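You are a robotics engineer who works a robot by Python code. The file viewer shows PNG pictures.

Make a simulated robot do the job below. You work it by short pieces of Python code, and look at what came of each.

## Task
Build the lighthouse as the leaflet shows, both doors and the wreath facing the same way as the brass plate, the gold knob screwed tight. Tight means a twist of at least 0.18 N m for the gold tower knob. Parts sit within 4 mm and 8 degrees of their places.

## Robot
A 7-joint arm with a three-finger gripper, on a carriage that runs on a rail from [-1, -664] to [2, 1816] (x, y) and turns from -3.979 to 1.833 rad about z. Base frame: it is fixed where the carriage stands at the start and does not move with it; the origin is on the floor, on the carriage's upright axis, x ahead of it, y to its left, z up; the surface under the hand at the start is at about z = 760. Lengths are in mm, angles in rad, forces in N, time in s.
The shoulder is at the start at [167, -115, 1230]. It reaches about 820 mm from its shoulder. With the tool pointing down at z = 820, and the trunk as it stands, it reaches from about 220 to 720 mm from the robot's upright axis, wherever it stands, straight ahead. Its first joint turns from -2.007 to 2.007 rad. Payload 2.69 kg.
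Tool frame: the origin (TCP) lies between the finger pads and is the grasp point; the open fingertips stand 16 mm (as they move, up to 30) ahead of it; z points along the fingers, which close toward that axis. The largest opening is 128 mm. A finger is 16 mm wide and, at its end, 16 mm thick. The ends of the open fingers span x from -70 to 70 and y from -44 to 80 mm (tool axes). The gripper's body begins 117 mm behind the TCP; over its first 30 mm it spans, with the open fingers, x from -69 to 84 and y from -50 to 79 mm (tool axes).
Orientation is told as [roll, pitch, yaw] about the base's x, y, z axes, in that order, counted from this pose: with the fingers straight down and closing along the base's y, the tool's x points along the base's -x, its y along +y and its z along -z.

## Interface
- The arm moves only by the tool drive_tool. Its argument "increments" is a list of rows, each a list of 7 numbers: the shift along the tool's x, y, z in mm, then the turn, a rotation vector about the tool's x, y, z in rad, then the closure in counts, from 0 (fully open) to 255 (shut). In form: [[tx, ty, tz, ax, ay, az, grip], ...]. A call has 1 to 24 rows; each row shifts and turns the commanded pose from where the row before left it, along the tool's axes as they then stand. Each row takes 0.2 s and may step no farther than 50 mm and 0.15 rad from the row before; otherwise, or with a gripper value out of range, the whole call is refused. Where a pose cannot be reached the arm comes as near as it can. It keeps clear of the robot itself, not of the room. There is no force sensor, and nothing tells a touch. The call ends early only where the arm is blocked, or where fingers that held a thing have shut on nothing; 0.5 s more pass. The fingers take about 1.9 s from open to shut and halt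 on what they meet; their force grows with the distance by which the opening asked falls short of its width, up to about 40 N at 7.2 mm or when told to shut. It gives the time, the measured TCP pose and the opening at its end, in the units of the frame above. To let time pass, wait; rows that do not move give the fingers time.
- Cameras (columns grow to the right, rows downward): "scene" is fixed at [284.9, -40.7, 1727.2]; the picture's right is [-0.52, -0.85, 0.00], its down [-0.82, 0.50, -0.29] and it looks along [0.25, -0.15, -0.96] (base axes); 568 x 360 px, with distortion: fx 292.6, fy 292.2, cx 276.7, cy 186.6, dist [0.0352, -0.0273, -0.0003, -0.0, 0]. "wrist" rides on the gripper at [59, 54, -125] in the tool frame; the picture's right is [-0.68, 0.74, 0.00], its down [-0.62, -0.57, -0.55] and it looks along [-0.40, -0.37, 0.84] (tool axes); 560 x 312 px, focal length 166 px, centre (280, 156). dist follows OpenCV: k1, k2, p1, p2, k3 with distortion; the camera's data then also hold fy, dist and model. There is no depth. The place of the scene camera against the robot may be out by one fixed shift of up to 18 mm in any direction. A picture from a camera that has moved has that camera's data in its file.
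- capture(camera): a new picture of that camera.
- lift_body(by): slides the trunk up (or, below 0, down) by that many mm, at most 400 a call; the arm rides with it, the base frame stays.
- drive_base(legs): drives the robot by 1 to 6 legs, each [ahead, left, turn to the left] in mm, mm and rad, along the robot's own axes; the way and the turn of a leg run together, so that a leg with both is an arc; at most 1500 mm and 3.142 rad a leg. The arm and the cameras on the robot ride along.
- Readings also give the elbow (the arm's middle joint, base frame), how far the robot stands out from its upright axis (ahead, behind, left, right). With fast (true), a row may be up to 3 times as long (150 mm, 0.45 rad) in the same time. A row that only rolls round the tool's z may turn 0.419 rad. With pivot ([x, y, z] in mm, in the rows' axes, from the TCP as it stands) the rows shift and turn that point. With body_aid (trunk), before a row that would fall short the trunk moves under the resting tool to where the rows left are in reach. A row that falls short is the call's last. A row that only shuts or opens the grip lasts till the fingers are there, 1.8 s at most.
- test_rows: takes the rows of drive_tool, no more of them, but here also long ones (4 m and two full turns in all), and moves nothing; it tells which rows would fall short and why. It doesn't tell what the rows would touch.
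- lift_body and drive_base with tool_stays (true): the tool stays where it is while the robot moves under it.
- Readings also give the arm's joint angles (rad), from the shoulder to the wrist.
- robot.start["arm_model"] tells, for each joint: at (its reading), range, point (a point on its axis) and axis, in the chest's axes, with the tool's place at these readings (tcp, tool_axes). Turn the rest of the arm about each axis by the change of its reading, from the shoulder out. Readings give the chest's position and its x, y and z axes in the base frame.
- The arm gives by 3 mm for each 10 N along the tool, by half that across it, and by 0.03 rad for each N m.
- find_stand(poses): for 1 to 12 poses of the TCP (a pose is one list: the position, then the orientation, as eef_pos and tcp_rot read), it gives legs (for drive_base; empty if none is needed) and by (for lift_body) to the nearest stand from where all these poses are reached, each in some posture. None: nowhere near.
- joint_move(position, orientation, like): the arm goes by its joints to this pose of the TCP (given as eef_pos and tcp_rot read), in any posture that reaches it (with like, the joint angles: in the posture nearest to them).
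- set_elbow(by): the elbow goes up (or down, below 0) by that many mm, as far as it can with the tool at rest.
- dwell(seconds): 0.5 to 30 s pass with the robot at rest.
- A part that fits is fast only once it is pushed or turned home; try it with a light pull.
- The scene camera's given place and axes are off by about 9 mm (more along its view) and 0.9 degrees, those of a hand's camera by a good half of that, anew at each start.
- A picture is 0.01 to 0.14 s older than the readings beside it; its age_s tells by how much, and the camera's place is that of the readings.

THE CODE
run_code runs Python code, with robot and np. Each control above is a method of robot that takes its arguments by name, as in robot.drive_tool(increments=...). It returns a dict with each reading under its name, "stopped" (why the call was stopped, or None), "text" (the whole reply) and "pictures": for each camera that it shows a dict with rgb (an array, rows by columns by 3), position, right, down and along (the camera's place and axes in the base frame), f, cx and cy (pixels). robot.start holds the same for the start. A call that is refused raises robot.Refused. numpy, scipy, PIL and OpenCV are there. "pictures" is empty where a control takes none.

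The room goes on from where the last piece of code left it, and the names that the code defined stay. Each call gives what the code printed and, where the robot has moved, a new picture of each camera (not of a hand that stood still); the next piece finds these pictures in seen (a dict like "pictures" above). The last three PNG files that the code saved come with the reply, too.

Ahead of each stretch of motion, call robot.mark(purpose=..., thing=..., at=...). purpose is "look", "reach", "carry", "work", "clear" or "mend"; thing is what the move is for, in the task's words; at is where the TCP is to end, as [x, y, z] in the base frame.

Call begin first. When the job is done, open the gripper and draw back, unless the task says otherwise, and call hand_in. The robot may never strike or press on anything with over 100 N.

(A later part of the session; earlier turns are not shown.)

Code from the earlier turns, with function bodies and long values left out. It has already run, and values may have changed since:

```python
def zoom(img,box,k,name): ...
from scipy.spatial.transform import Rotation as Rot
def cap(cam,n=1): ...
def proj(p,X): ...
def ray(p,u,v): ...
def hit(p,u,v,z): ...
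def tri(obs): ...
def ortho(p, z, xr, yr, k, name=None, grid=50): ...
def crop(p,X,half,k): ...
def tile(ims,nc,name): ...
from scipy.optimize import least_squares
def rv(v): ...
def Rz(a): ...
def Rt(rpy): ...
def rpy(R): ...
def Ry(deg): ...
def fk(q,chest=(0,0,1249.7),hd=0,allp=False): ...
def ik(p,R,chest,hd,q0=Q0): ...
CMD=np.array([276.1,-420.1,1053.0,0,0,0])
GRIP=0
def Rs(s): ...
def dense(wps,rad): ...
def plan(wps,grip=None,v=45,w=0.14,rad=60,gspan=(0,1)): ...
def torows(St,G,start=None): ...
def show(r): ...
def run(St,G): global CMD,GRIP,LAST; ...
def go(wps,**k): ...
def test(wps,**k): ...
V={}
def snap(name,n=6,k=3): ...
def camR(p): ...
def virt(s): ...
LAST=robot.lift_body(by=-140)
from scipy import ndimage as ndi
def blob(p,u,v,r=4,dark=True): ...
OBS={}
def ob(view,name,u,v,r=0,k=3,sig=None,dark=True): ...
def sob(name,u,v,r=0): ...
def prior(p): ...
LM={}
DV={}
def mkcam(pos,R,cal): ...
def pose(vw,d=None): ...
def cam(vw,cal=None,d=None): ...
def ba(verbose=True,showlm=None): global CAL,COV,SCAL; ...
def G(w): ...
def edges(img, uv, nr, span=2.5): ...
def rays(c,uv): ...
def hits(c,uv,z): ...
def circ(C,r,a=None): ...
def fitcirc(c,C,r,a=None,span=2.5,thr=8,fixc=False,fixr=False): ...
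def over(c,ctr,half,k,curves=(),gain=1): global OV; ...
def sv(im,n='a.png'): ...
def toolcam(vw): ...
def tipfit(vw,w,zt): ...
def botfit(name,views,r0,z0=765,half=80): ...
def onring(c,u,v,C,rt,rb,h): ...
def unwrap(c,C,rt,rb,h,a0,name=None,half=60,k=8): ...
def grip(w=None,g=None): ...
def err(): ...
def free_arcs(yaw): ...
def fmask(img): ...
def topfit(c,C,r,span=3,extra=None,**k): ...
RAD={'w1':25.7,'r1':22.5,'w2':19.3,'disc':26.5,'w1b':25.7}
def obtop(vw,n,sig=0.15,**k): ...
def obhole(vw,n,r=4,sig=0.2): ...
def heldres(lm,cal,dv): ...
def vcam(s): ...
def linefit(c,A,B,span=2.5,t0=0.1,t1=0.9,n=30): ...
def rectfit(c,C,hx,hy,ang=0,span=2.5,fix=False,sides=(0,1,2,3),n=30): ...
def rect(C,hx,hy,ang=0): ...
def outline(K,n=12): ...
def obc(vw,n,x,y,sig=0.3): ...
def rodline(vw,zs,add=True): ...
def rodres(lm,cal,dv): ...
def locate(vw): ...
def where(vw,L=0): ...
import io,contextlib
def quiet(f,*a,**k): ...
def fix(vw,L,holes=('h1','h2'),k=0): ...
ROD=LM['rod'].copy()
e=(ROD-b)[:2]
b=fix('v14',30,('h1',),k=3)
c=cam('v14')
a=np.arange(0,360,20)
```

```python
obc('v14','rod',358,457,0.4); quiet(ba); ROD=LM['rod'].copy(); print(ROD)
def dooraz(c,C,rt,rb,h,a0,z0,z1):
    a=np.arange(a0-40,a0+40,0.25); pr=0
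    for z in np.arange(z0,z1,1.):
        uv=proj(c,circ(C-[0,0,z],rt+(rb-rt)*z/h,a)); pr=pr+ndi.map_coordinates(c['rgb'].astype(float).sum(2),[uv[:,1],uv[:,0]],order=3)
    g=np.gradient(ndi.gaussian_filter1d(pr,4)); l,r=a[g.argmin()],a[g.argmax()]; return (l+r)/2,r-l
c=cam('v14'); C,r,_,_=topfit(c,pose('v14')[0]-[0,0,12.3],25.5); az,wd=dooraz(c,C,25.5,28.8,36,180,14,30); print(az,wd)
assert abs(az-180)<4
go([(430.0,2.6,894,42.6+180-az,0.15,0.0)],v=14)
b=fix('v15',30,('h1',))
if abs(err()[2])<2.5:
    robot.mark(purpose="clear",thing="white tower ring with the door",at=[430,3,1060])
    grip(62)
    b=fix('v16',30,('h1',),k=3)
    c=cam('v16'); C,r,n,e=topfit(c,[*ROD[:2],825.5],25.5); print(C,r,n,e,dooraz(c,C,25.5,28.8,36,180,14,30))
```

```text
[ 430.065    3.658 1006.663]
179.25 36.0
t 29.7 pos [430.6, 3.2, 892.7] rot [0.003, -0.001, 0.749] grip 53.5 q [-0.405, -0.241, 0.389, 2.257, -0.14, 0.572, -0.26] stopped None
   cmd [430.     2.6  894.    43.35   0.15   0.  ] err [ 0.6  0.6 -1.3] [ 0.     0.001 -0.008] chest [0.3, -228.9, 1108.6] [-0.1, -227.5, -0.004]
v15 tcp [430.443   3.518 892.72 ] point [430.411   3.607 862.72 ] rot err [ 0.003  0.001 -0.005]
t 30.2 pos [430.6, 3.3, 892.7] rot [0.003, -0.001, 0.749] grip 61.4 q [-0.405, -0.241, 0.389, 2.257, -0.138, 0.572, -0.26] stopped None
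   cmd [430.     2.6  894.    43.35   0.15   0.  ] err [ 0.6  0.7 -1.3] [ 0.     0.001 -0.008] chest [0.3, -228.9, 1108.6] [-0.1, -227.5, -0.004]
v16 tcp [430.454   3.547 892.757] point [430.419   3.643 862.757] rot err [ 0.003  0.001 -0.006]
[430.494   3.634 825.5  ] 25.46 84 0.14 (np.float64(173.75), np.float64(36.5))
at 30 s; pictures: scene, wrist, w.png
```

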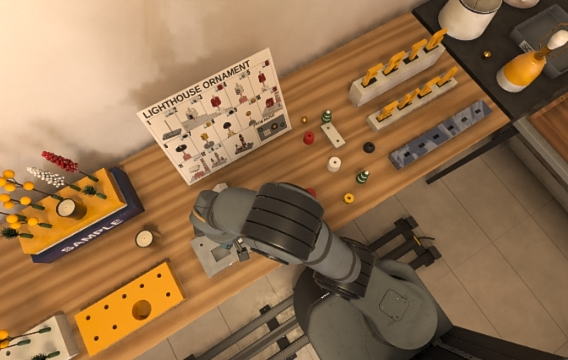

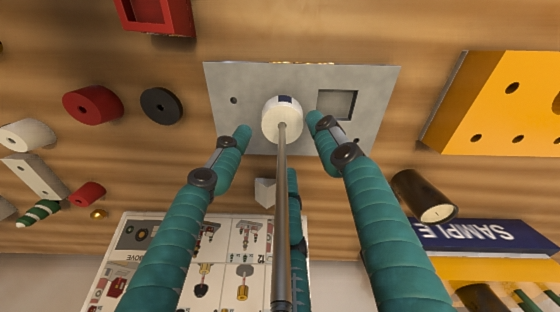

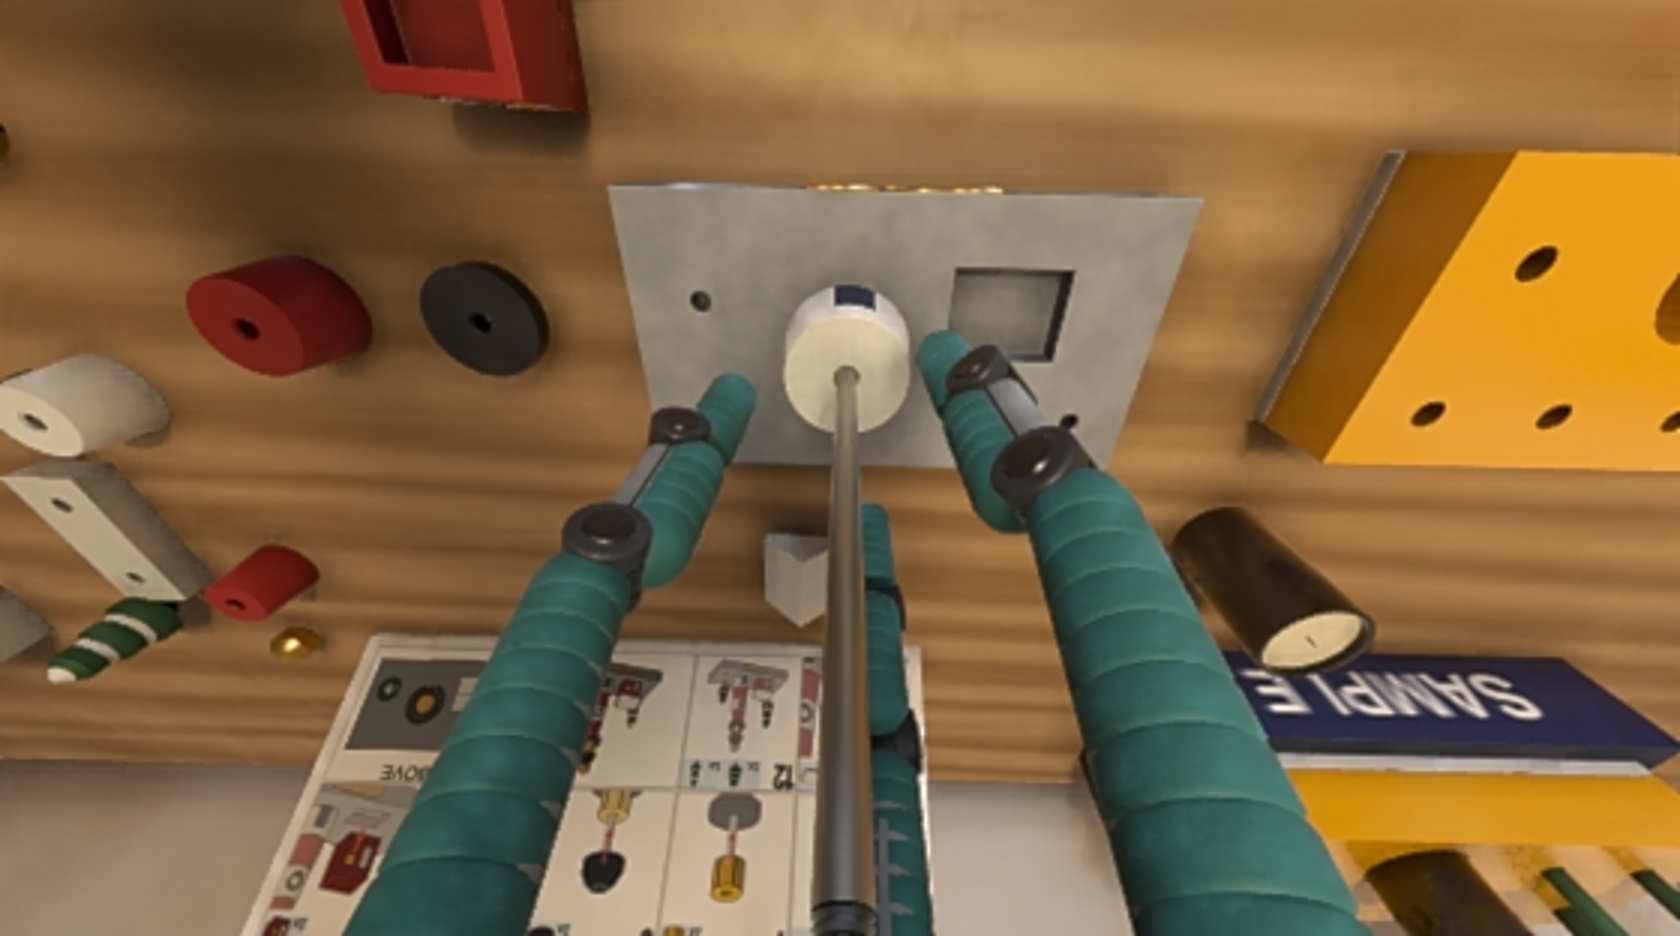

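```python
print(rectfit(cam('v16'),(430,25,789.5),65,120))
def ztip(w): r=w/2+8; return 30+np.sqrt(70**2-(r-30)**2)-70
def tips(s,w,back=0):
    a=np.radians([90,-30,210]); r=w/2+8+0.04*back
    return s[:3]+np.stack([r*np.cos(a),r*np.sin(a),np.full(3,ztip(w)-8-back)],1)@Rs(s).T
def dcone(X,C,rt,rb,h):
    q=np.stack([np.hypot(*(X-C)[:,:2].T),X[:,2]-C[2]],1); a=np.array([rt,0]); b=np.array([rb,-h]); t=np.clip((q-a)@(b-a)/((b-a)@(b-a)),0,1)
    return np.linalg.norm(q-a-t[:,None]*(b-a),axis=1)
def lean(yaw,th): ph=np.radians(yaw+90); return [yaw,-th*np.sin(ph),th*np.cos(ph)]
Cw=np.array([430.3,3.6,825.5]); TH=23.5; Y0=40
def f(x):
    s=np.r_[x[:3],lean(Y0,TH)]
    return np.r_[np.min([dcone(tips(s,x[3],b),Cw,25.7,29,36) for b in np.arange(0,12,.5)],0)-8,tips(s,x[3])[0,2]-801.5]
x=least_squares(f,[425,9,835,56]).x; SG=np.r_[x[:3],lean(Y0,TH)]; print(x,tips(SG,x[3]),tips(SG,66))
for z in(950,970,990,1007): print(z,Rs(SG).T@(np.array([*Cw[:2],z])-SG[:3]))
S_up=SG+[0,0,53,0,0,0]
St,_=plan([S_up,SG],v=14,w=0.1,rad=4)
for s in St: print(s.round(1),(Rs(s).T@(ROD-s[:3])).round(1))
test([S_up,SG],v=14,w=0.1,rad=4)
print(ik(SG[:3],Rs(SG),LAST['chest position'],0,np.array(LAST['joint angles'])))
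```

```text
(array([429.494,  25.285,  65.073, 119.43 ,  -0.438]), [30, 30, 30, 19], np.float64(0.18))
[422.873  12.451 835.806  56.074] [[407.202  31.127 801.5  ]
 [415.159 -26.908 823.055]
 [462.974  13.213 823.055]] [[404.121  34.799 800.079]
 [413.173 -31.228 824.602]
 [467.573  14.418 824.602]]
950 [   0.     -56.131 -100.116]
970 [   0.     -64.106 -118.457]
990 [   0.     -72.08  -136.798]
1007 [   0.     -78.859 -152.388]
[429.4   3.5 893.5  43.   -1.5  -1.4] [  -0.6   -4.4 -113. ]
[428.1   5.3 892.6  42.4  -4.8  -4.1] [   0.   -15.  -113.1]
[426.5   7.5 891.4  41.7  -8.9  -7.5] [   0.4  -28.4 -111.8]
[424.8   9.7 890.2  40.9 -13.  -10.9] [   0.5  -41.7 -109. ]
[423.2  12.  887.7  40.2 -17.1 -14.3] [   0.3  -55.1 -106. ]
[422.9  12.5 875.4  40.  -18.  -15.1] [   0.1  -62.8 -115.9]
[422.9  12.5 862.2  40.  -18.  -15.1] [   0.1  -68.  -128. ]
[422.9  12.5 849.   40.  -18.  -15.1] [   0.1  -73.3 -140.1]
[422.9  12.5 840.2  40.  -18.  -15.1] [   0.1  -76.8 -148.1]
[422.9  12.5 835.8  40.  -18.  -15.1] [   0.1  -78.5 -152.2]
10 rows: every row is in reach
(array([-0.417, -0.645,  0.684,  2.201, -0.954,  0.641,  0.938]), np.float64(0.0069672847262624215))
at 30 s; pictures: scene, wrist
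```

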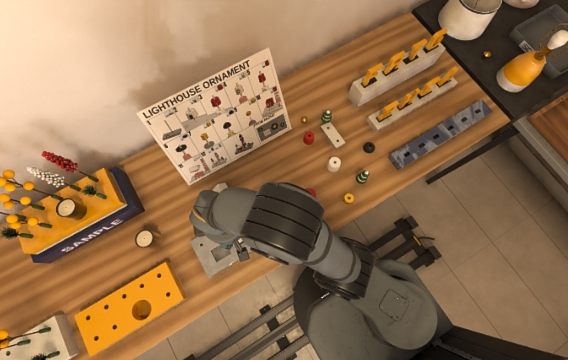

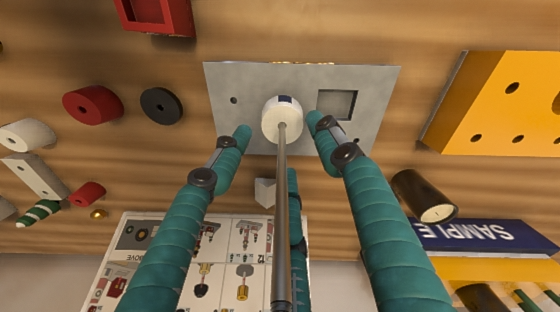

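```python
TH=22.7
x=least_squares(f,[425,9,835,56]).x; SG=np.r_[x[:3],lean(Y0,TH)]; WG=x[3]; print(x)
S_up=SG+[0,0,54,0,0,0]
robot.mark(purpose="mend",thing="white tower ring with the door",at=list(map(float,SG[:3])))
go([S_up,SG+[0,0,12,0,0,0]],grip=G(67),v=13,w=0.075,rad=4)
snap('v17'); p_,R_=pose('v17'); print(p_-CMD[:3],R_.T@(ROD-p_))
c=cam('v17'); print(topfit(c,Cw,25.5))
```

```text
[423.156  12.113 835.451  55.999]
t 32.7 pos [423.4, 13.4, 846.9] rot [-0.394, 0.001, 0.695] grip 64.6 q [-0.667, -0.264, 0.618, 2.283, -1.03, 0.586, 0.916] stopped None
   cmd [423.156  12.113 847.451  40.    -17.389 -14.591] err [ 0.244  1.287 -0.551] [ 0.001  0.002 -0.003] chest [0.3, -228.7, 1108.6] [-0.1, -227.5, -0.004]
[-0.177  1.359 -0.986] [   1.18   -72.74  -143.239]
(array([429.326,   5.574, 825.5  ]), np.float64(25.3), 85, np.float64(0.17))
at 33 s; pictures: scene, wrist, w.png
```

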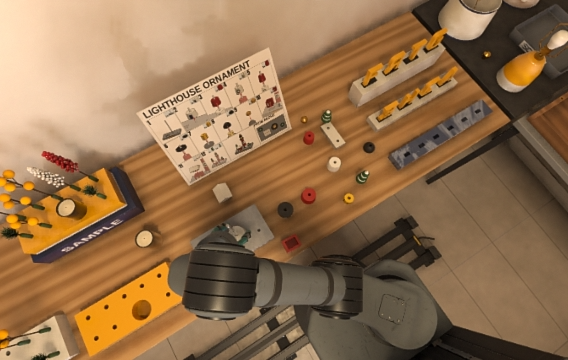

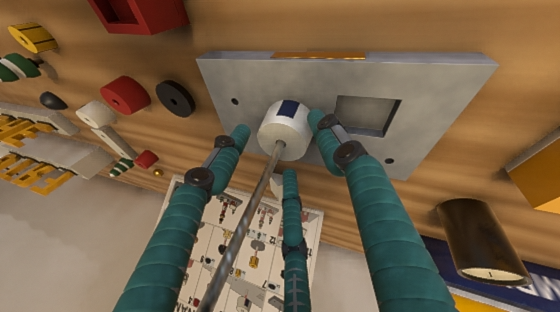

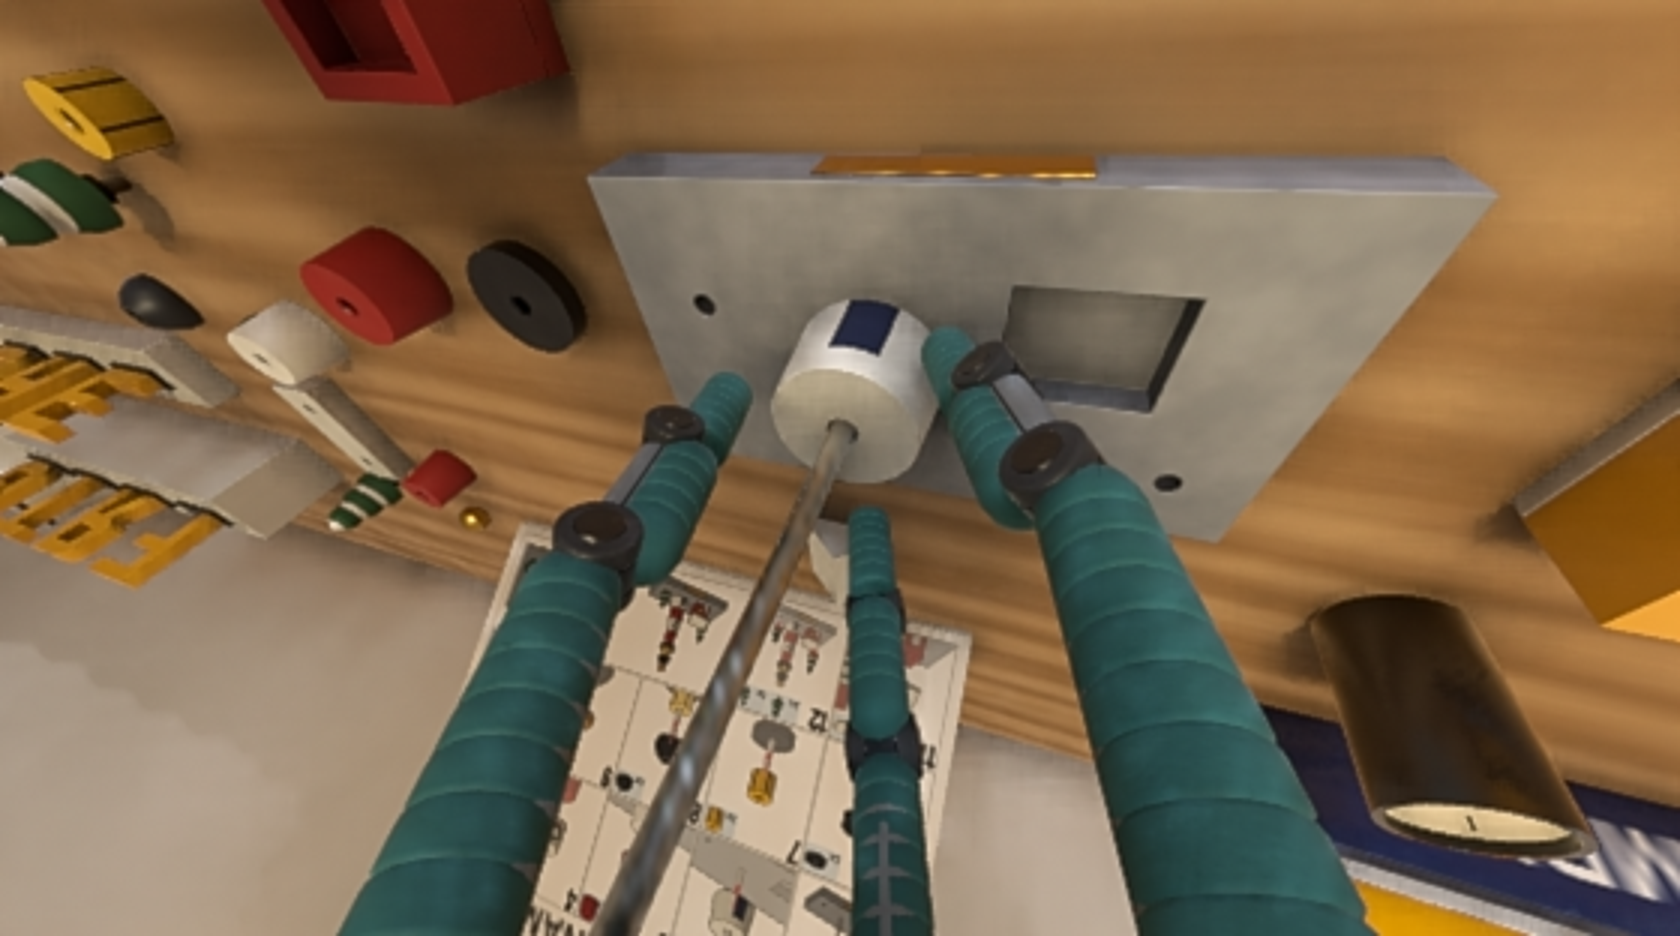

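```python
BASEZ=789.5
def obbase(vw,sig=0.25):
    c=cam(vw); x,n,e=rectfit(c,(430,25,BASEZ),65,120,span=3); print('  ',vw,'base',x,n,e)
    for nm,K in zip(('cFL','cNL','cNR','cFR'),rect([x[0],x[1],BASEZ],*x[2:])): OBS[(vw,nm)]=(*proj(c,K),sig)
LM['w1c']=Cw.copy(); RAD['w1c']=25.5
for vw in('v14','v16','v17'): obbase(vw); obtop(vw,'r1',sig=0.25); obhole(vw,'h1'); obhole(vw,'disc',sig=.35)
for vw in('v14','v17'): obhole(vw,'h2'); obtop(vw,'w2',sig=0.3)
for vw in('v16','v17'): obtop(vw,'w1c')
ba(); where('v17'); print(pose('v17')[0]-CMD[:3])
c=cam('v17'); C,r,_,_=topfit(c,LM['w1c'],25.5); print(C,r,dooraz(c,C,25.5,28.8,36,180,14,30))
```

```text
v14 base [429.141  25.122  65.154 119.418   0.03 ] [30, 30, 30, 17] 0.19
   v14 r1 [ 0.021 -0.225] 22.33 90 0.14
   v14 h1 [-0.103 -0.076] 4.37
   v14 disc [-0.426  0.859] 4.72
   v16 base [429.5    25.29   65.08  119.44   -0.437] [30, 30, 30, 19] 0.2
   v16 r1 [-0.253  0.09 ] 22.37 90 0.13
   v16 h1 [-0.092  0.145] 4.5
   v16 disc [-1.181  1.435] 4.42
   v17 base [428.399  27.184  64.528 119.158  -0.027] [30, 30, 26, 17] 0.13
   v17 r1 [-1.072  2.8  ] 22.22 90 0.18
   v17 h1 [-1.189  2.186] 4.25
   v17 disc [-1.308  3.893] 4.94
   v14 h2 [-0.8   -0.114] 4.01
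   v14 w2 [0.12  0.255] 19.75 88 0.16
   v17 h2 [-1.58   1.455] 4.42
   v17 w2 [-1.866  5.024] 19.71 90 0.42
   v16 w1c [0.183 0.033] 25.46 84 0.13
   v17 w1c [-0.974  1.974] 25.3 85 0.17
bl1 [ 539.13 -464.58  782.54] [0.45 0.53 0.88]
bl2 [ 599.01 -464.54  782.87] [0.54 0.56 0.91]
cFL [494.76 145.23 788.47] [0.41 0.38 0.51]
cFR [494.29 -94.36 788.36] [0.28 0.27 0.49]
cNL [364.67 145.51 788.49] [0.31 0.37 0.52]
cNR [364.23 -94.08 788.46] [0.28 0.29 0.5 ]
disc [ 425.22 -173.79  778.27] [0.23 0.24 0.49]
h1 [409.58 -62.25 788.47] [0.22 0.2  0.48]
h2 [465.99 117.7  788.52] [0.27 0.28 0.49]
lant [ 345.48 -375.24  788.17] [0.39 0.5  0.87]
pB [ 681.51 -339.95  777.38] [2.48 0.6  4.2 ]
pC [ 681.05 -228.65  779.76] [2.25 1.38 3.61]
r1 [ 423.53 -265.39  798.35] [0.23 0.19 0.44]
r2 [ 603.57 -384.24  798.54] [0.56 0.39 0.94]
rod [ 429.92    3.81 1006.64] [0.29 0.26 0.62]
rod0 [429.93   3.82 788.47] [0.28 0.26 0.52]
w1 [ 565.71 -242.51  799.06] [0.27 0.27 0.82]
w1b [ 554.61 -211.74  799.63] [0.26 1.64 3.17]
w1c [430.53   3.85 824.6 ] [0.43 0.25 0.69]
w2 [ 473.73 -404.04  798.71] [0.28 0.31 0.61]
CAL [-0.742 -0.822  0.939] [ 14.303 -10.646 -17.14 ] sd [0.233 0.212 0.43 ] [0.749 0.715 0.681] SCAL [-10.567  -1.281  16.316  -0.015   0.005  -0.003] cost 77.92553948368776 235
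v16 rms 0.26 [('cNR', array([-0.1,  0.7]))]
v17 tcp [423.238  12.202 846.704] point [423.238  12.202 846.704] rot err [-0.304 -0.252 -0.002]
[ 0.082  0.089 -0.747]
[430.527   3.835 824.597] 25.45 (np.float64(175.125), np.float64(36.25))
at 33 s; pictures: none, as the robot has not moved
```

```python
BASEZ=788.5; TAB=762.5; ROD=LM['rod'].copy(); Cw=LM['w1c'].copy()
go([SG+[0,0.1,-0.3,0,0,0]],v=8)
assert np.abs(err()).max()<2.5
grip(WG-2.3)
def spin(s,C,deg):
    R=Rz(np.radians(deg)); C=np.array([C[0],C[1],0]); return np.r_[C+R@(s[:3]-C),s[3]+deg,(R@[s[4],s[5],0])[:2]]
fix('v18',0); c=cam('v18'); C,r,_,_=topfit(c,Cw,25.5); az,wd=dooraz(c,C,25.5,28.8,36,180,14,30); print(C,r,az,wd)
robot.mark(purpose="work",thing="white tower ring with the door",at=list(map(float,CMD[:3])))
go([spin(CMD,Cw,np.clip(180.4-az,4,7))],w=0.07)
fix('v19',0,k=3); c=cam('v19'); C,r,_,_=topfit(c,Cw,25.5); az,wd=dooraz(c,C,25.5,28.8,36,180,14,30); print(C,r,az,wd,rectfit(c,(430,25,BASEZ),65,120))
```

```text
t 33.8 pos [424.0, 12.4, 834.7] rot [-0.394, 0.001, 0.695] grip 64.6 q [-0.654, -0.279, 0.661, 2.274, -1.075, 0.56, 0.984] stopped None
   cmd [423.156  12.213 835.151  40.    -17.389 -14.591] err [ 0.844  0.187 -0.451] [ 0.001  0.002 -0.003] chest [0.3, -228.8, 1108.6] [-0.1, -227.5, -0.004]
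t 34.5 pos [422.5, 13.4, 835.8] rot [-0.4, 0.002, 0.694] grip 55.9 q [-0.656, -0.284, 0.663, 2.278, -1.08, 0.565, 0.997] stopped None
   cmd [423.156  12.213 835.151  40.    -17.389 -14.591] err [-0.656  1.187  0.649] [-0.004 -0.001 -0.004] chest [-0.2, -228.8, 1108.6] [-0.1, -227.4, -0.004]
v18 tcp [422.61   12.605 835.076] point [422.61   12.605 835.076] rot err [-0.308 -0.255 -0.005]
[431.235   3.659 824.597] 25.71 175.25 36.5
t 35.3 pos [422.1, 13.2, 834.7] rot [-0.394, 0.002, 0.779] grip 55.9 q [-0.632, -0.325, 0.649, 2.321, -1.169, 0.527, 1.04] stopped None
   cmd [422.436  11.518 835.151  45.15  -16.009 -16.093] err [-0.336  1.682 -0.451] [ 0.     0.003 -0.009] chest [-0.0, -228.9, 1108.5] [-0.1, -227.5, -0.004]
v19 tcp [421.941  12.043 835.074] point [421.941  12.043 835.074] rot err [-0.28  -0.278 -0.007]
[431.127   4.021 824.597] 25.59 180.25 36.5 (array([429.605,  25.677,  64.819, 119.811,   0.025]), [30, 27, 30, 12], np.float64(0.13))
at 35 s; pictures: scene, wrist, w.png
```

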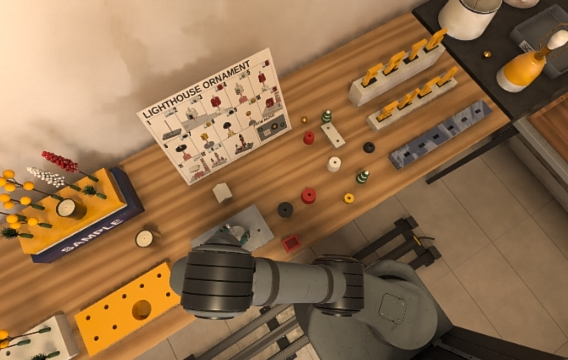

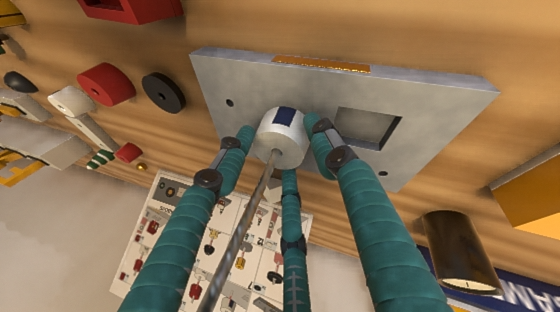

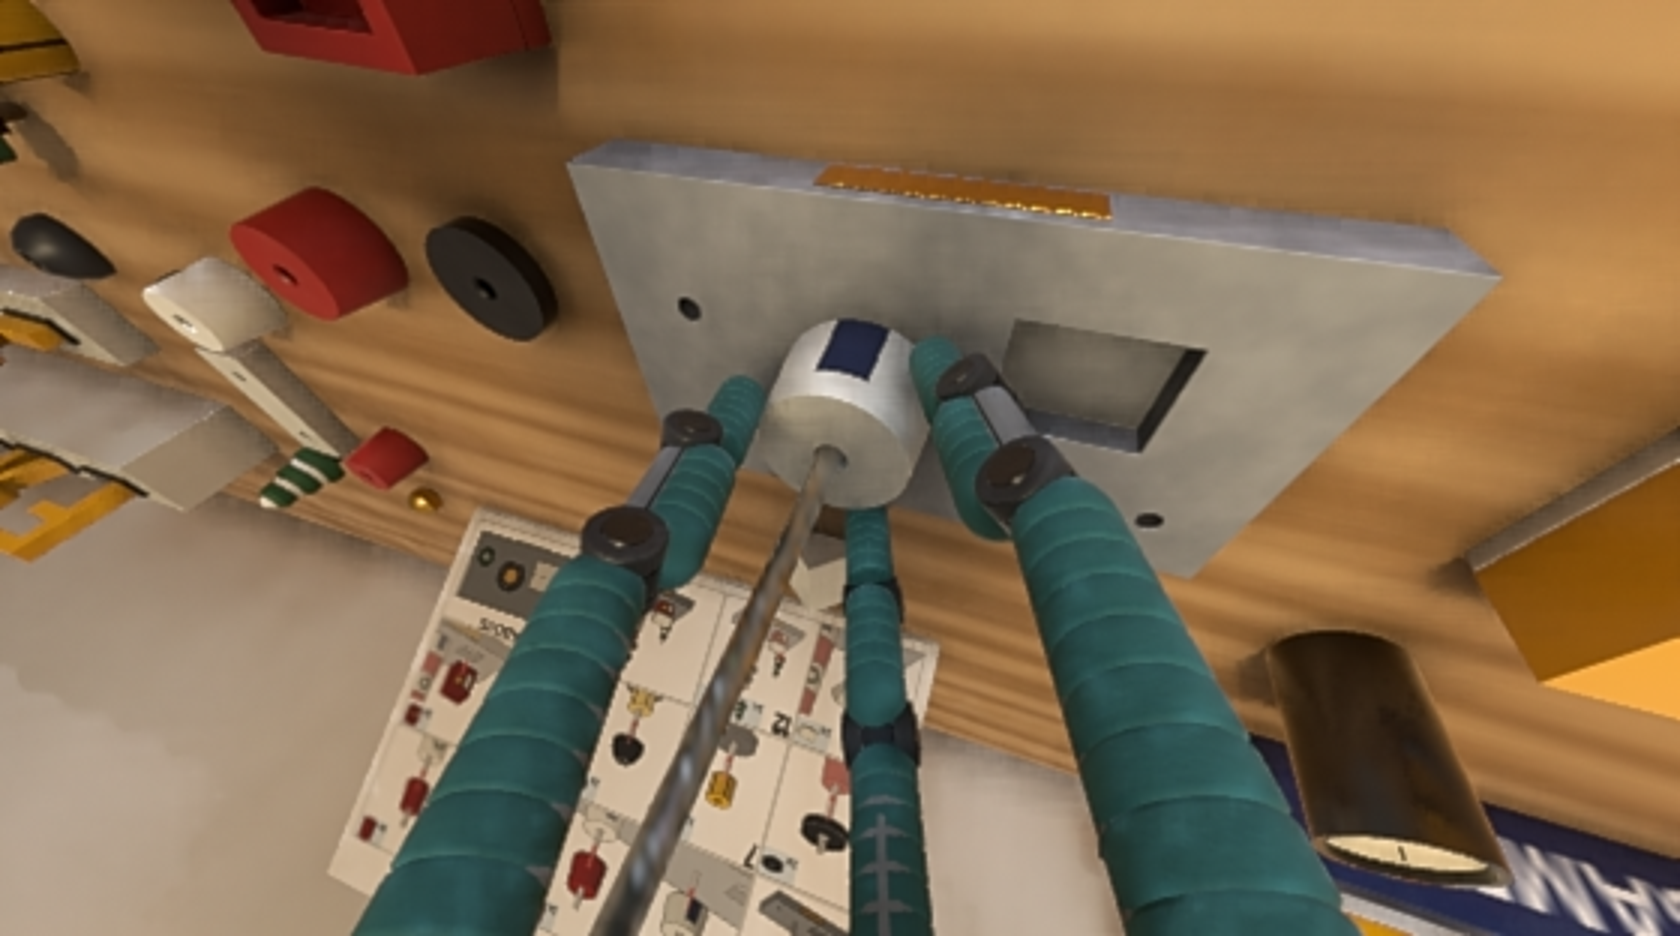

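```python
def handpts(w):
    r=w/2+8; zt=ztip(w); o=[]
    for a in np.radians([90,-30,210]):
        e=np.array([np.cos(a),np.sin(a)])
        ch=[(r,zt-8,8),(r+2,zt-40,8.5),(r+4,zt-51,13),(r+5,zt-93,14),(30,-133,11)]
        for A,B in zip(ch[:-1],ch[1:]):
            for t in np.linspace(0,1,8):
                q=np.array(A)*(1-t)+np.array(B)*t; o.append([*(e*q[0]),q[1],q[2]])
    for z in(-119,-135,-150,-170):
        for rr in ((0,10,20,30,40,48) if z==-119 else (48,)):
            for a in np.linspace(0,6.283,max(1,rr),endpoint=False): o.append([rr*np.cos(a),rr*np.sin(a),z,2])
    for z in(-128,-150):
        for s in(-13,0,13): o.append([-.83*64+.56*s,.56*64+.83*s,z,8])
    o.append([59,54,-142,25])
    for z in(-190,-220,-250,-280): o.append([0,0,z,45])
    return np.array(o)
WORLD={'rod':(429.9,3.8,4,788,1006.7),'s1':(430,3.8,29,788,824.6),'r1':(423.5,-265.4,25.5,762,798.5),'w2':(473.7,-404,22.5,762,798.5),'r2':(603.6,-384.2,19.5,762,798.5),'disc':(425.2,-173.8,27,762,778),
 'lant':(345.5,-375,17,762,798),'cap':(464,-541,20,762,790),'t1':(383,-456,19,762,850),'t2':(636,-478,17,762,830),'house':(322,-128,33,762,815),'knob':(672,-408,12,762,785)}
def clear(St,Gs,skip=(),lim=25,held=None):
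    St=np.vstack([CMD,St]); Gs=np.r_[GRIP,Gs]; out={}
    for i in range(len(St)-1):
        for t in(0.25,.5,.75,1):
            s=St[i]*(1-t)+St[i+1]*t; H=handpts(128*(1-(Gs[i]*(1-t)+Gs[i+1]*t)/255))
            if held is not None: H=np.vstack([H,held])
            X=s[:3]+H[:,:3]@Rs(s).T
            for n,(x,y,r,z0,z1) in WORLD.items():
                if n in skip: continue
                dr=np.hypot(X[:,0]-x,X[:,1]-y)-r; dz=np.maximum(X[:,2]-z1,z0-X[:,2])
                d=(np.hypot(np.maximum(dr,0),np.maximum(dz,0))+np.minimum(np.maximum(dr,dz),0)-H[:,3]).min()
                if d<out.get(n,(lim,))[0]: out[n]=(round(float(d),1),i)
    print(len(St)-1,'rows, clearance',out); return min([v[0] for v in out.values()]+[99])
robot.mark(purpose="clear",thing="white tower ring with the door",at=[415,-60,935])
grip(65)
fix('v20',0); c=cam('v20'); C,r,_,_=topfit(c,Cw,25.5); print(dooraz(c,C,25.5,28.8,36,180,14,30))
wp=[CMD+[0,0,50,0,0,0],(428,-2,925,45,-4,-4),(410,-90,930,45,0,0),(423.5,-265.4,880,42),(423.5,-265.4,842,42)]
pl=plan(wp,grip=G(72),v=35,w=0.1,rad=[10,15,50,40],gspan=(0.15,0.5))
if clear(*pl,skip=['s1'])>3:
    robot.mark(purpose="reach",thing="big red tower ring",at=[423.5,-265.4,812])
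    run(*pl); fix('v21',0,(),k=3); print(topfit(cam('v21'),LM['r1'],22.4))
```

```text
t 35.9 pos [422.7, 13.0, 835.4] rot [-0.404, -0.002, 0.782] grip 65.1 q [-0.63, -0.333, 0.651, 2.321, -1.185, 0.534, 1.058] stopped None
   cmd [422.436  11.518 835.151  45.15  -16.009 -16.093] err [0.264 1.482 0.249] [-0.004 -0.007 -0.006] chest [0.3, -228.9, 1108.6] [-0.1, -227.5, -0.004]
v20 tcp [423.65   10.838 834.771] point [423.65   10.838 834.771] rot err [-0.284 -0.286 -0.008]
(np.float64(179.5), np.float64(36.0))
15 rows, clearance {'rod': (3.2, 2), 'r1': (21.4, 14)}
t 39.4 pos [422.4, -265.1, 843.6] rot [-0.003, 0.002, 0.735] grip 71.6 q [0.497, -0.675, 0.475, 2.536, -0.07, 0.152, -0.564] stopped None
   cmd [ 423.5 -265.4  842.    42.     0.     0. ] err [-1.1  0.3  1.6] [-0.004 -0.001  0.002] chest [0.2, -228.9, 1108.8] [-0.1, -227.4, -0.004]
v21 tcp [ 422.399 -264.987  842.507] point [ 422.399 -264.987  842.507] rot err [-0.004 -0.     0.002]
(array([ 423.647, -265.818,  798.352]), np.float64(22.49), 90, np.float64(0.11))
at 39 s; pictures: scene, wrist, w.png
```

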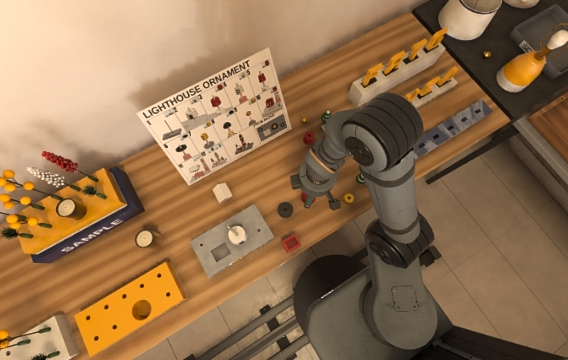

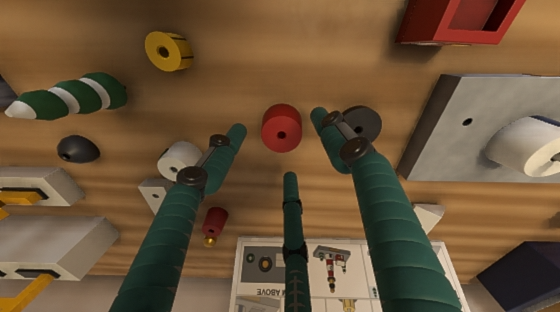

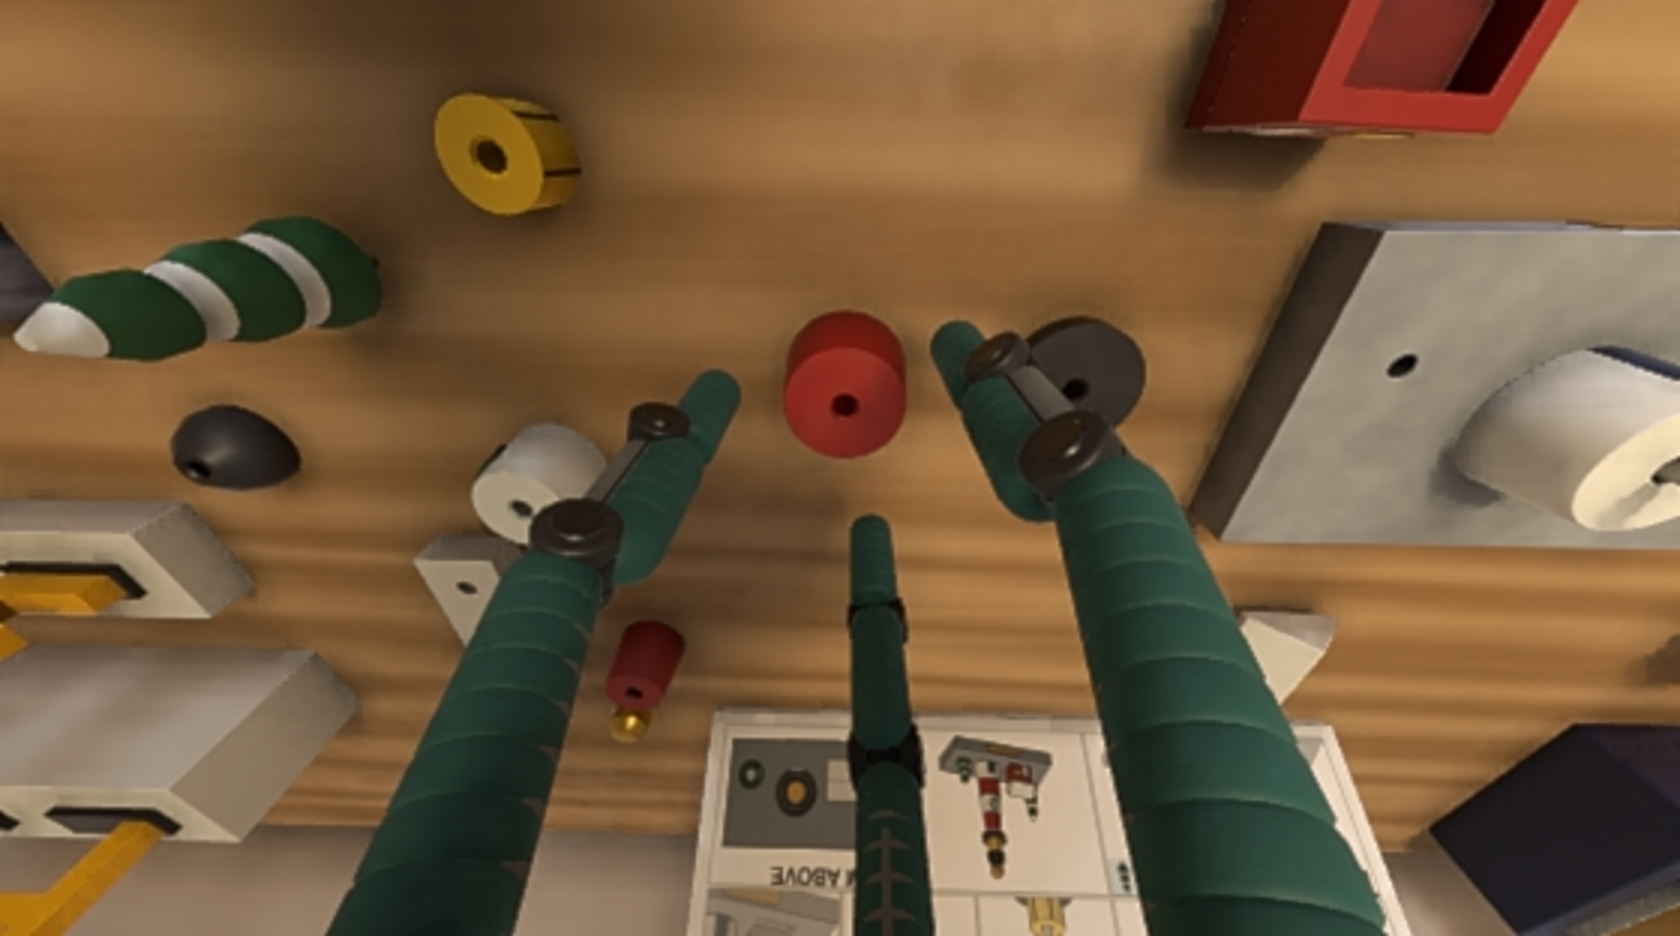

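```python
NV=[22]
def nv():
    NV[0]+=1; return 'v%d'%NV[0]
def pick(name,C,r,z,wopen,wask,tol=2.2):
    global HELDC
    go([(C[0],C[1],z)],grip=G(wopen),v=14)
    vw=nv(); snap(vw,k=3); C2,r2,n,e=topfit(cam(vw),C,r); print(C2,r2,n,e,pose(vw)[0])
    if not(np.linalg.norm((C2-pose(vw)[0])[:2])<tol and np.abs(err()).max()<3 and e<0.35 and abs(r2-r)<0.7): print('NOT closing'); return False
    grip(wask); vw=nv(); snap(vw,k=0); zt=pose(vw)[0][2]-C[2]
    HELDC=topfit(toolcam(vw),(0,0,zt),r); print('in hand',HELDC); where(vw)
    return LAST['grip_width']>wask+1.2
def hover(L,yaw=42.6): return (ROD[0]-0.3,ROD[1]-1.4,ROD[2]+L+7,yaw,0.15,0.1)
if pick('r1',np.array([423.9,-265.8,798.4]),22.4,813,62,43):
    L=HELDC[0][2]+36; h=hover(L)
    robot.mark(purpose="carry",thing="big red tower ring",at=[430,4,894])
    pl=plan([(425,-263,890),(430,-80,1090,42.6),(h[0],h[1],1090,*h[3:]),h],rad=[50,60,12],v=42)
    if clear(*pl,skip=['r1'],held=np.array([[0,0,L-18,32]]))>-8:
        run(*pl); del WORLD['r1']; vw=nv(); b=fix(vw,L,('h1','h2','bl1','bl2'),k=3); print(topfit(toolcam(vw),HELDC[0],22.4),ROD-b)
```

```text
t 40.6 pos [424.2, -266.0, 813.0] rot [-0.003, 0.002, 0.733] grip 62.4 q [0.572, -0.785, 0.609, 2.494, -0.12, 0.047, -0.426] stopped None
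   cmd [ 423.9 -265.8  813.    42.     0.     0. ] err [ 0.3 -0.2  0. ] [-0.004 -0.001 -0.   ] chest [0.2, -229.0, 1108.4] [-0.1, -227.5, -0.004]
[ 424.025 -265.366  798.4  ] 22.39 90 0.1 [ 423.839 -265.56   812.889]
t 41.8 pos [424.2, -265.9, 813.0] rot [-0.003, 0.003, 0.733] grip 46.9 q [0.572, -0.784, 0.609, 2.494, -0.117, 0.045, -0.428] stopped None
   cmd [ 423.9 -265.8  813.    42.     0.     0. ] err [ 0.3 -0.1  0. ] [-0.004  0.    -0.   ] chest [0.3, -228.8, 1108.3] [-0.1, -227.5, -0.004]
in hand (array([-0.277,  0.044, 14.452]), np.float64(22.39), 85, np.float64(0.1))
v24 tcp [ 424.034 -265.427  812.852] point [ 424.034 -265.427  812.852] rot err [-0.004  0.    -0.   ]
13 rows, clearance {'rod': (-7.1, 12)}
t 44.8 pos [428.6, 5.8, 1065.0] rot [0.003, 0.001, 0.742] grip 46.9 q [0.096, -0.956, 0.215, 1.672, -0.429, 1.492, -0.318] stopped None
   cmd [ 429.623    2.413 1064.088   42.6      0.15     0.1  ] err [-1.023  3.387  0.912] [-0.001  0.001 -0.002] chest [0.4, -229.1, 1108.6] [-0.1, -227.5, -0.004]
v25 tcp [ 429.254    4.491 1063.783] point [ 429.086    4.501 1013.331] rot err [ 0.     0.003 -0.002]
(array([-0.345, -0.004, 14.452]), np.float64(22.39), 67, np.float64(0.19)) [ 0.838 -0.689 -6.695]
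at 45 s; pictures: scene, wrist, w.png
```

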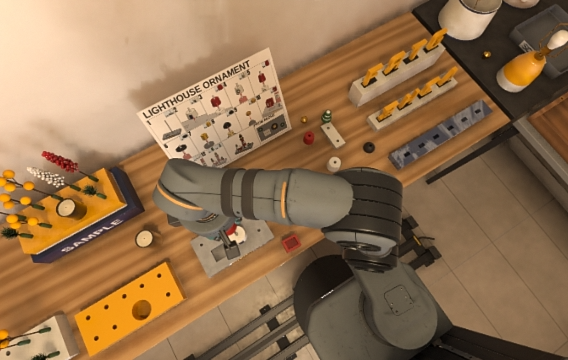

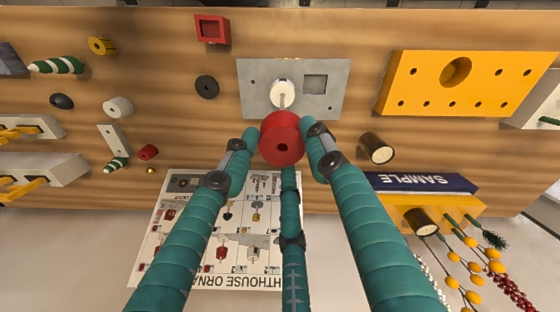

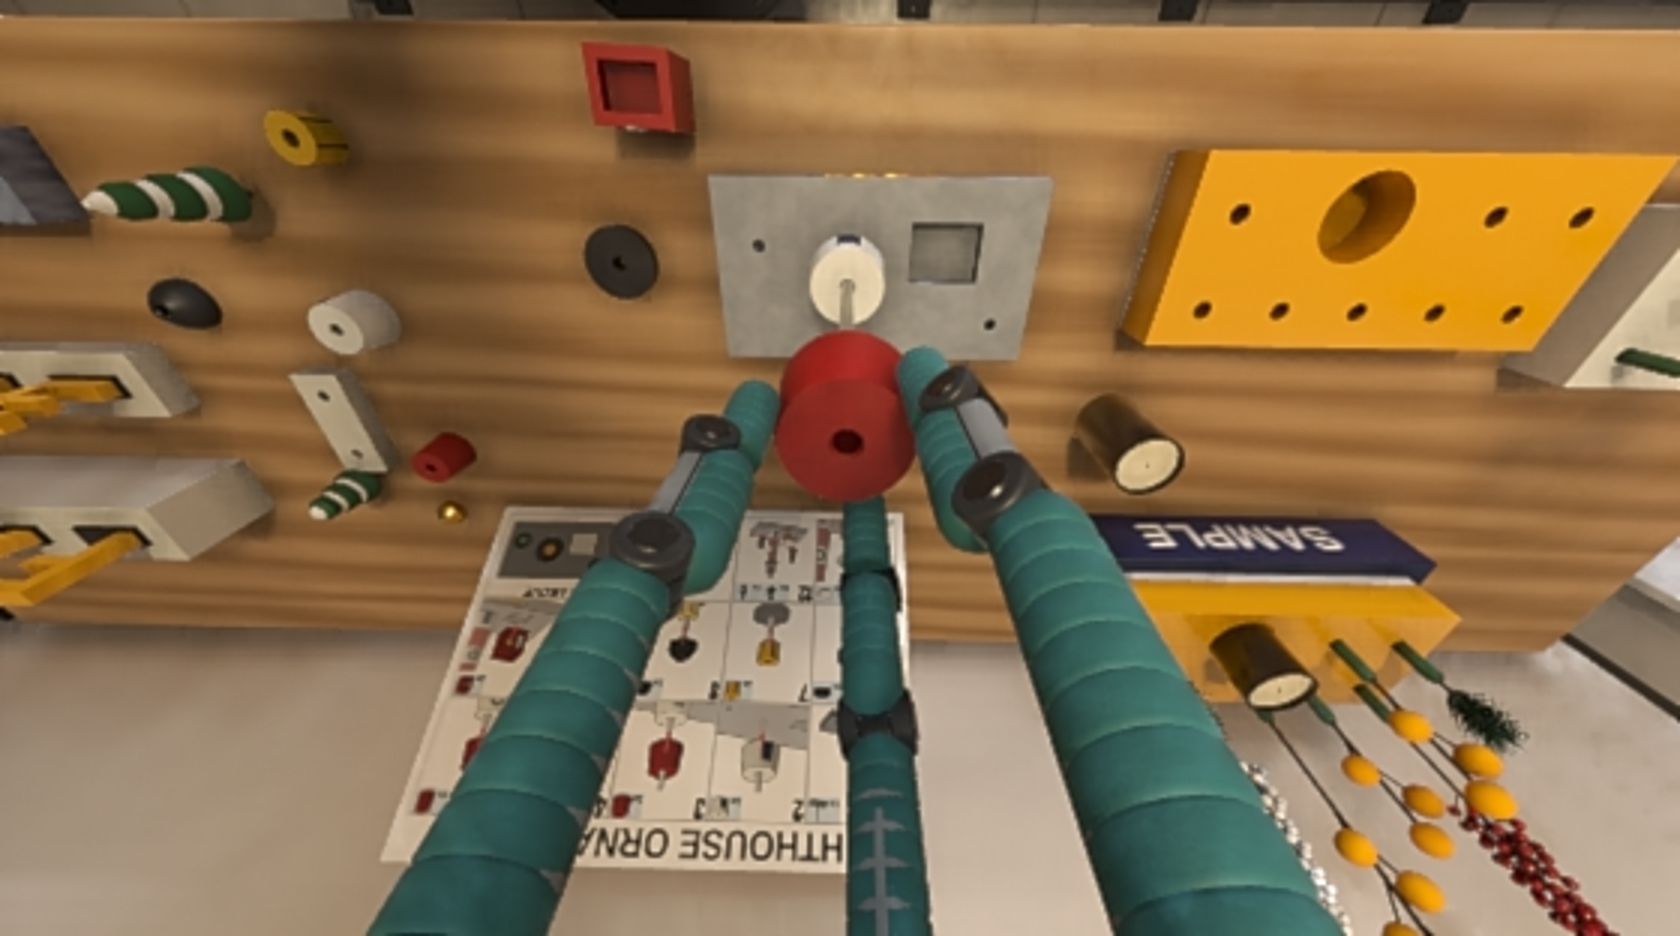

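```python
def thread(b,L,depth=7):
    e=(ROD-b)[:2]; gap=b[2]-ROD[2]; ez=b[2]+L-CMD[2]
    go([(*(CMD[:2]+e*0.9),CMD[2]-gap+2.5),(*(CMD[:2]+e*0.9),CMD[2]-gap-depth)],v=4.5,rad=1)
    vw=nv(); b=fix(vw,L,('h1','h2'),k=3); blocked=b[2]+L-CMD[2]-ez; print('blocked by',blocked); return vw,b,blocked
vw,b,bl=thread(b,L); H2=topfit(toolcam(vw),HELDC[0],22.4); print(H2)
if bl<1.8 and np.linalg.norm(H2[0]-HELDC[0])<0.8:
    go([(*(CMD[:2]+(ROD-b)[:2]*0.6+[0,0.3]),894.5)],v=20)
    vw=nv(); fix(vw,30,('h1',))
    if abs(err()[2])<3:
        robot.mark(purpose="clear",thing="big red tower ring",at=[410,-90,930])
        grip(56); vw=nv(); fix(vw,30,('h1',),k=3); c=cam(vw)
        print(topfit(c,[*ROD[:2],860.6],22.4),dooraz(c,Cw,25.5,28.8,36,180,14,30))
```

```text
t 46.2 pos [430.3, 3.5, 1050.1] rot [0.003, 0.001, 0.742] grip 46.9 q [0.108, -0.967, 0.23, 1.71, -0.405, 1.424, -0.293] stopped None
   cmd [ 430.377    1.793 1050.393   42.6      0.15     0.1  ] err [-0.077  1.707 -0.293] [-0.001  0.001 -0.002] chest [0.4, -228.8, 1108.6] [-0.1, -227.5, -0.004]
v26 tcp [ 430.788    3.444 1049.502] point [430.607   3.47  999.051] rot err [ 0.001  0.004 -0.002]
blocked by -0.5855633768053394
(array([-0.298,  0.137, 14.452]), np.float64(22.37), 65, np.float64(0.18))
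t 48.6 pos [429.4, 3.7, 893.9] rot [0.003, 0.001, 0.742] grip 46.9 q [0.237, -1.127, 0.538, 1.951, -0.192, 0.757, -0.054] stopped None
   cmd [429.967   2.298 894.5    42.6     0.15    0.1  ] err [-0.567  1.402 -0.6  ] [-0.001  0.001 -0.002] chest [0.2, -228.9, 1108.8] [-0.1, -227.5, -0.004]
v27 tcp [430.342   3.174 893.62 ] point [430.265   3.218 863.62 ] rot err [ 0.001  0.003 -0.001]
t 49.1 pos [429.6, 3.8, 893.4] rot [0.003, 0.001, 0.742] grip 56.6 q [0.237, -1.126, 0.539, 1.951, -0.192, 0.757, -0.054] stopped None
   cmd [429.967   2.298 894.5    42.6     0.15    0.1  ] err [-0.367  1.502 -1.1  ] [-0.001  0.001 -0.002] chest [0.3, -228.8, 1108.8] [-0.1, -227.5, -0.004]
v28 tcp [430.605   3.399 893.11 ] point [430.521   3.437 863.11 ] rot err [ 0.001  0.003 -0.001]
(array([430.149,   3.835, 860.6  ]), np.float64(22.26), 71, np.float64(0.16)) (np.float64(179.75), np.float64(36.0))
at 49 s; pictures: scene, wrist, w.png
```

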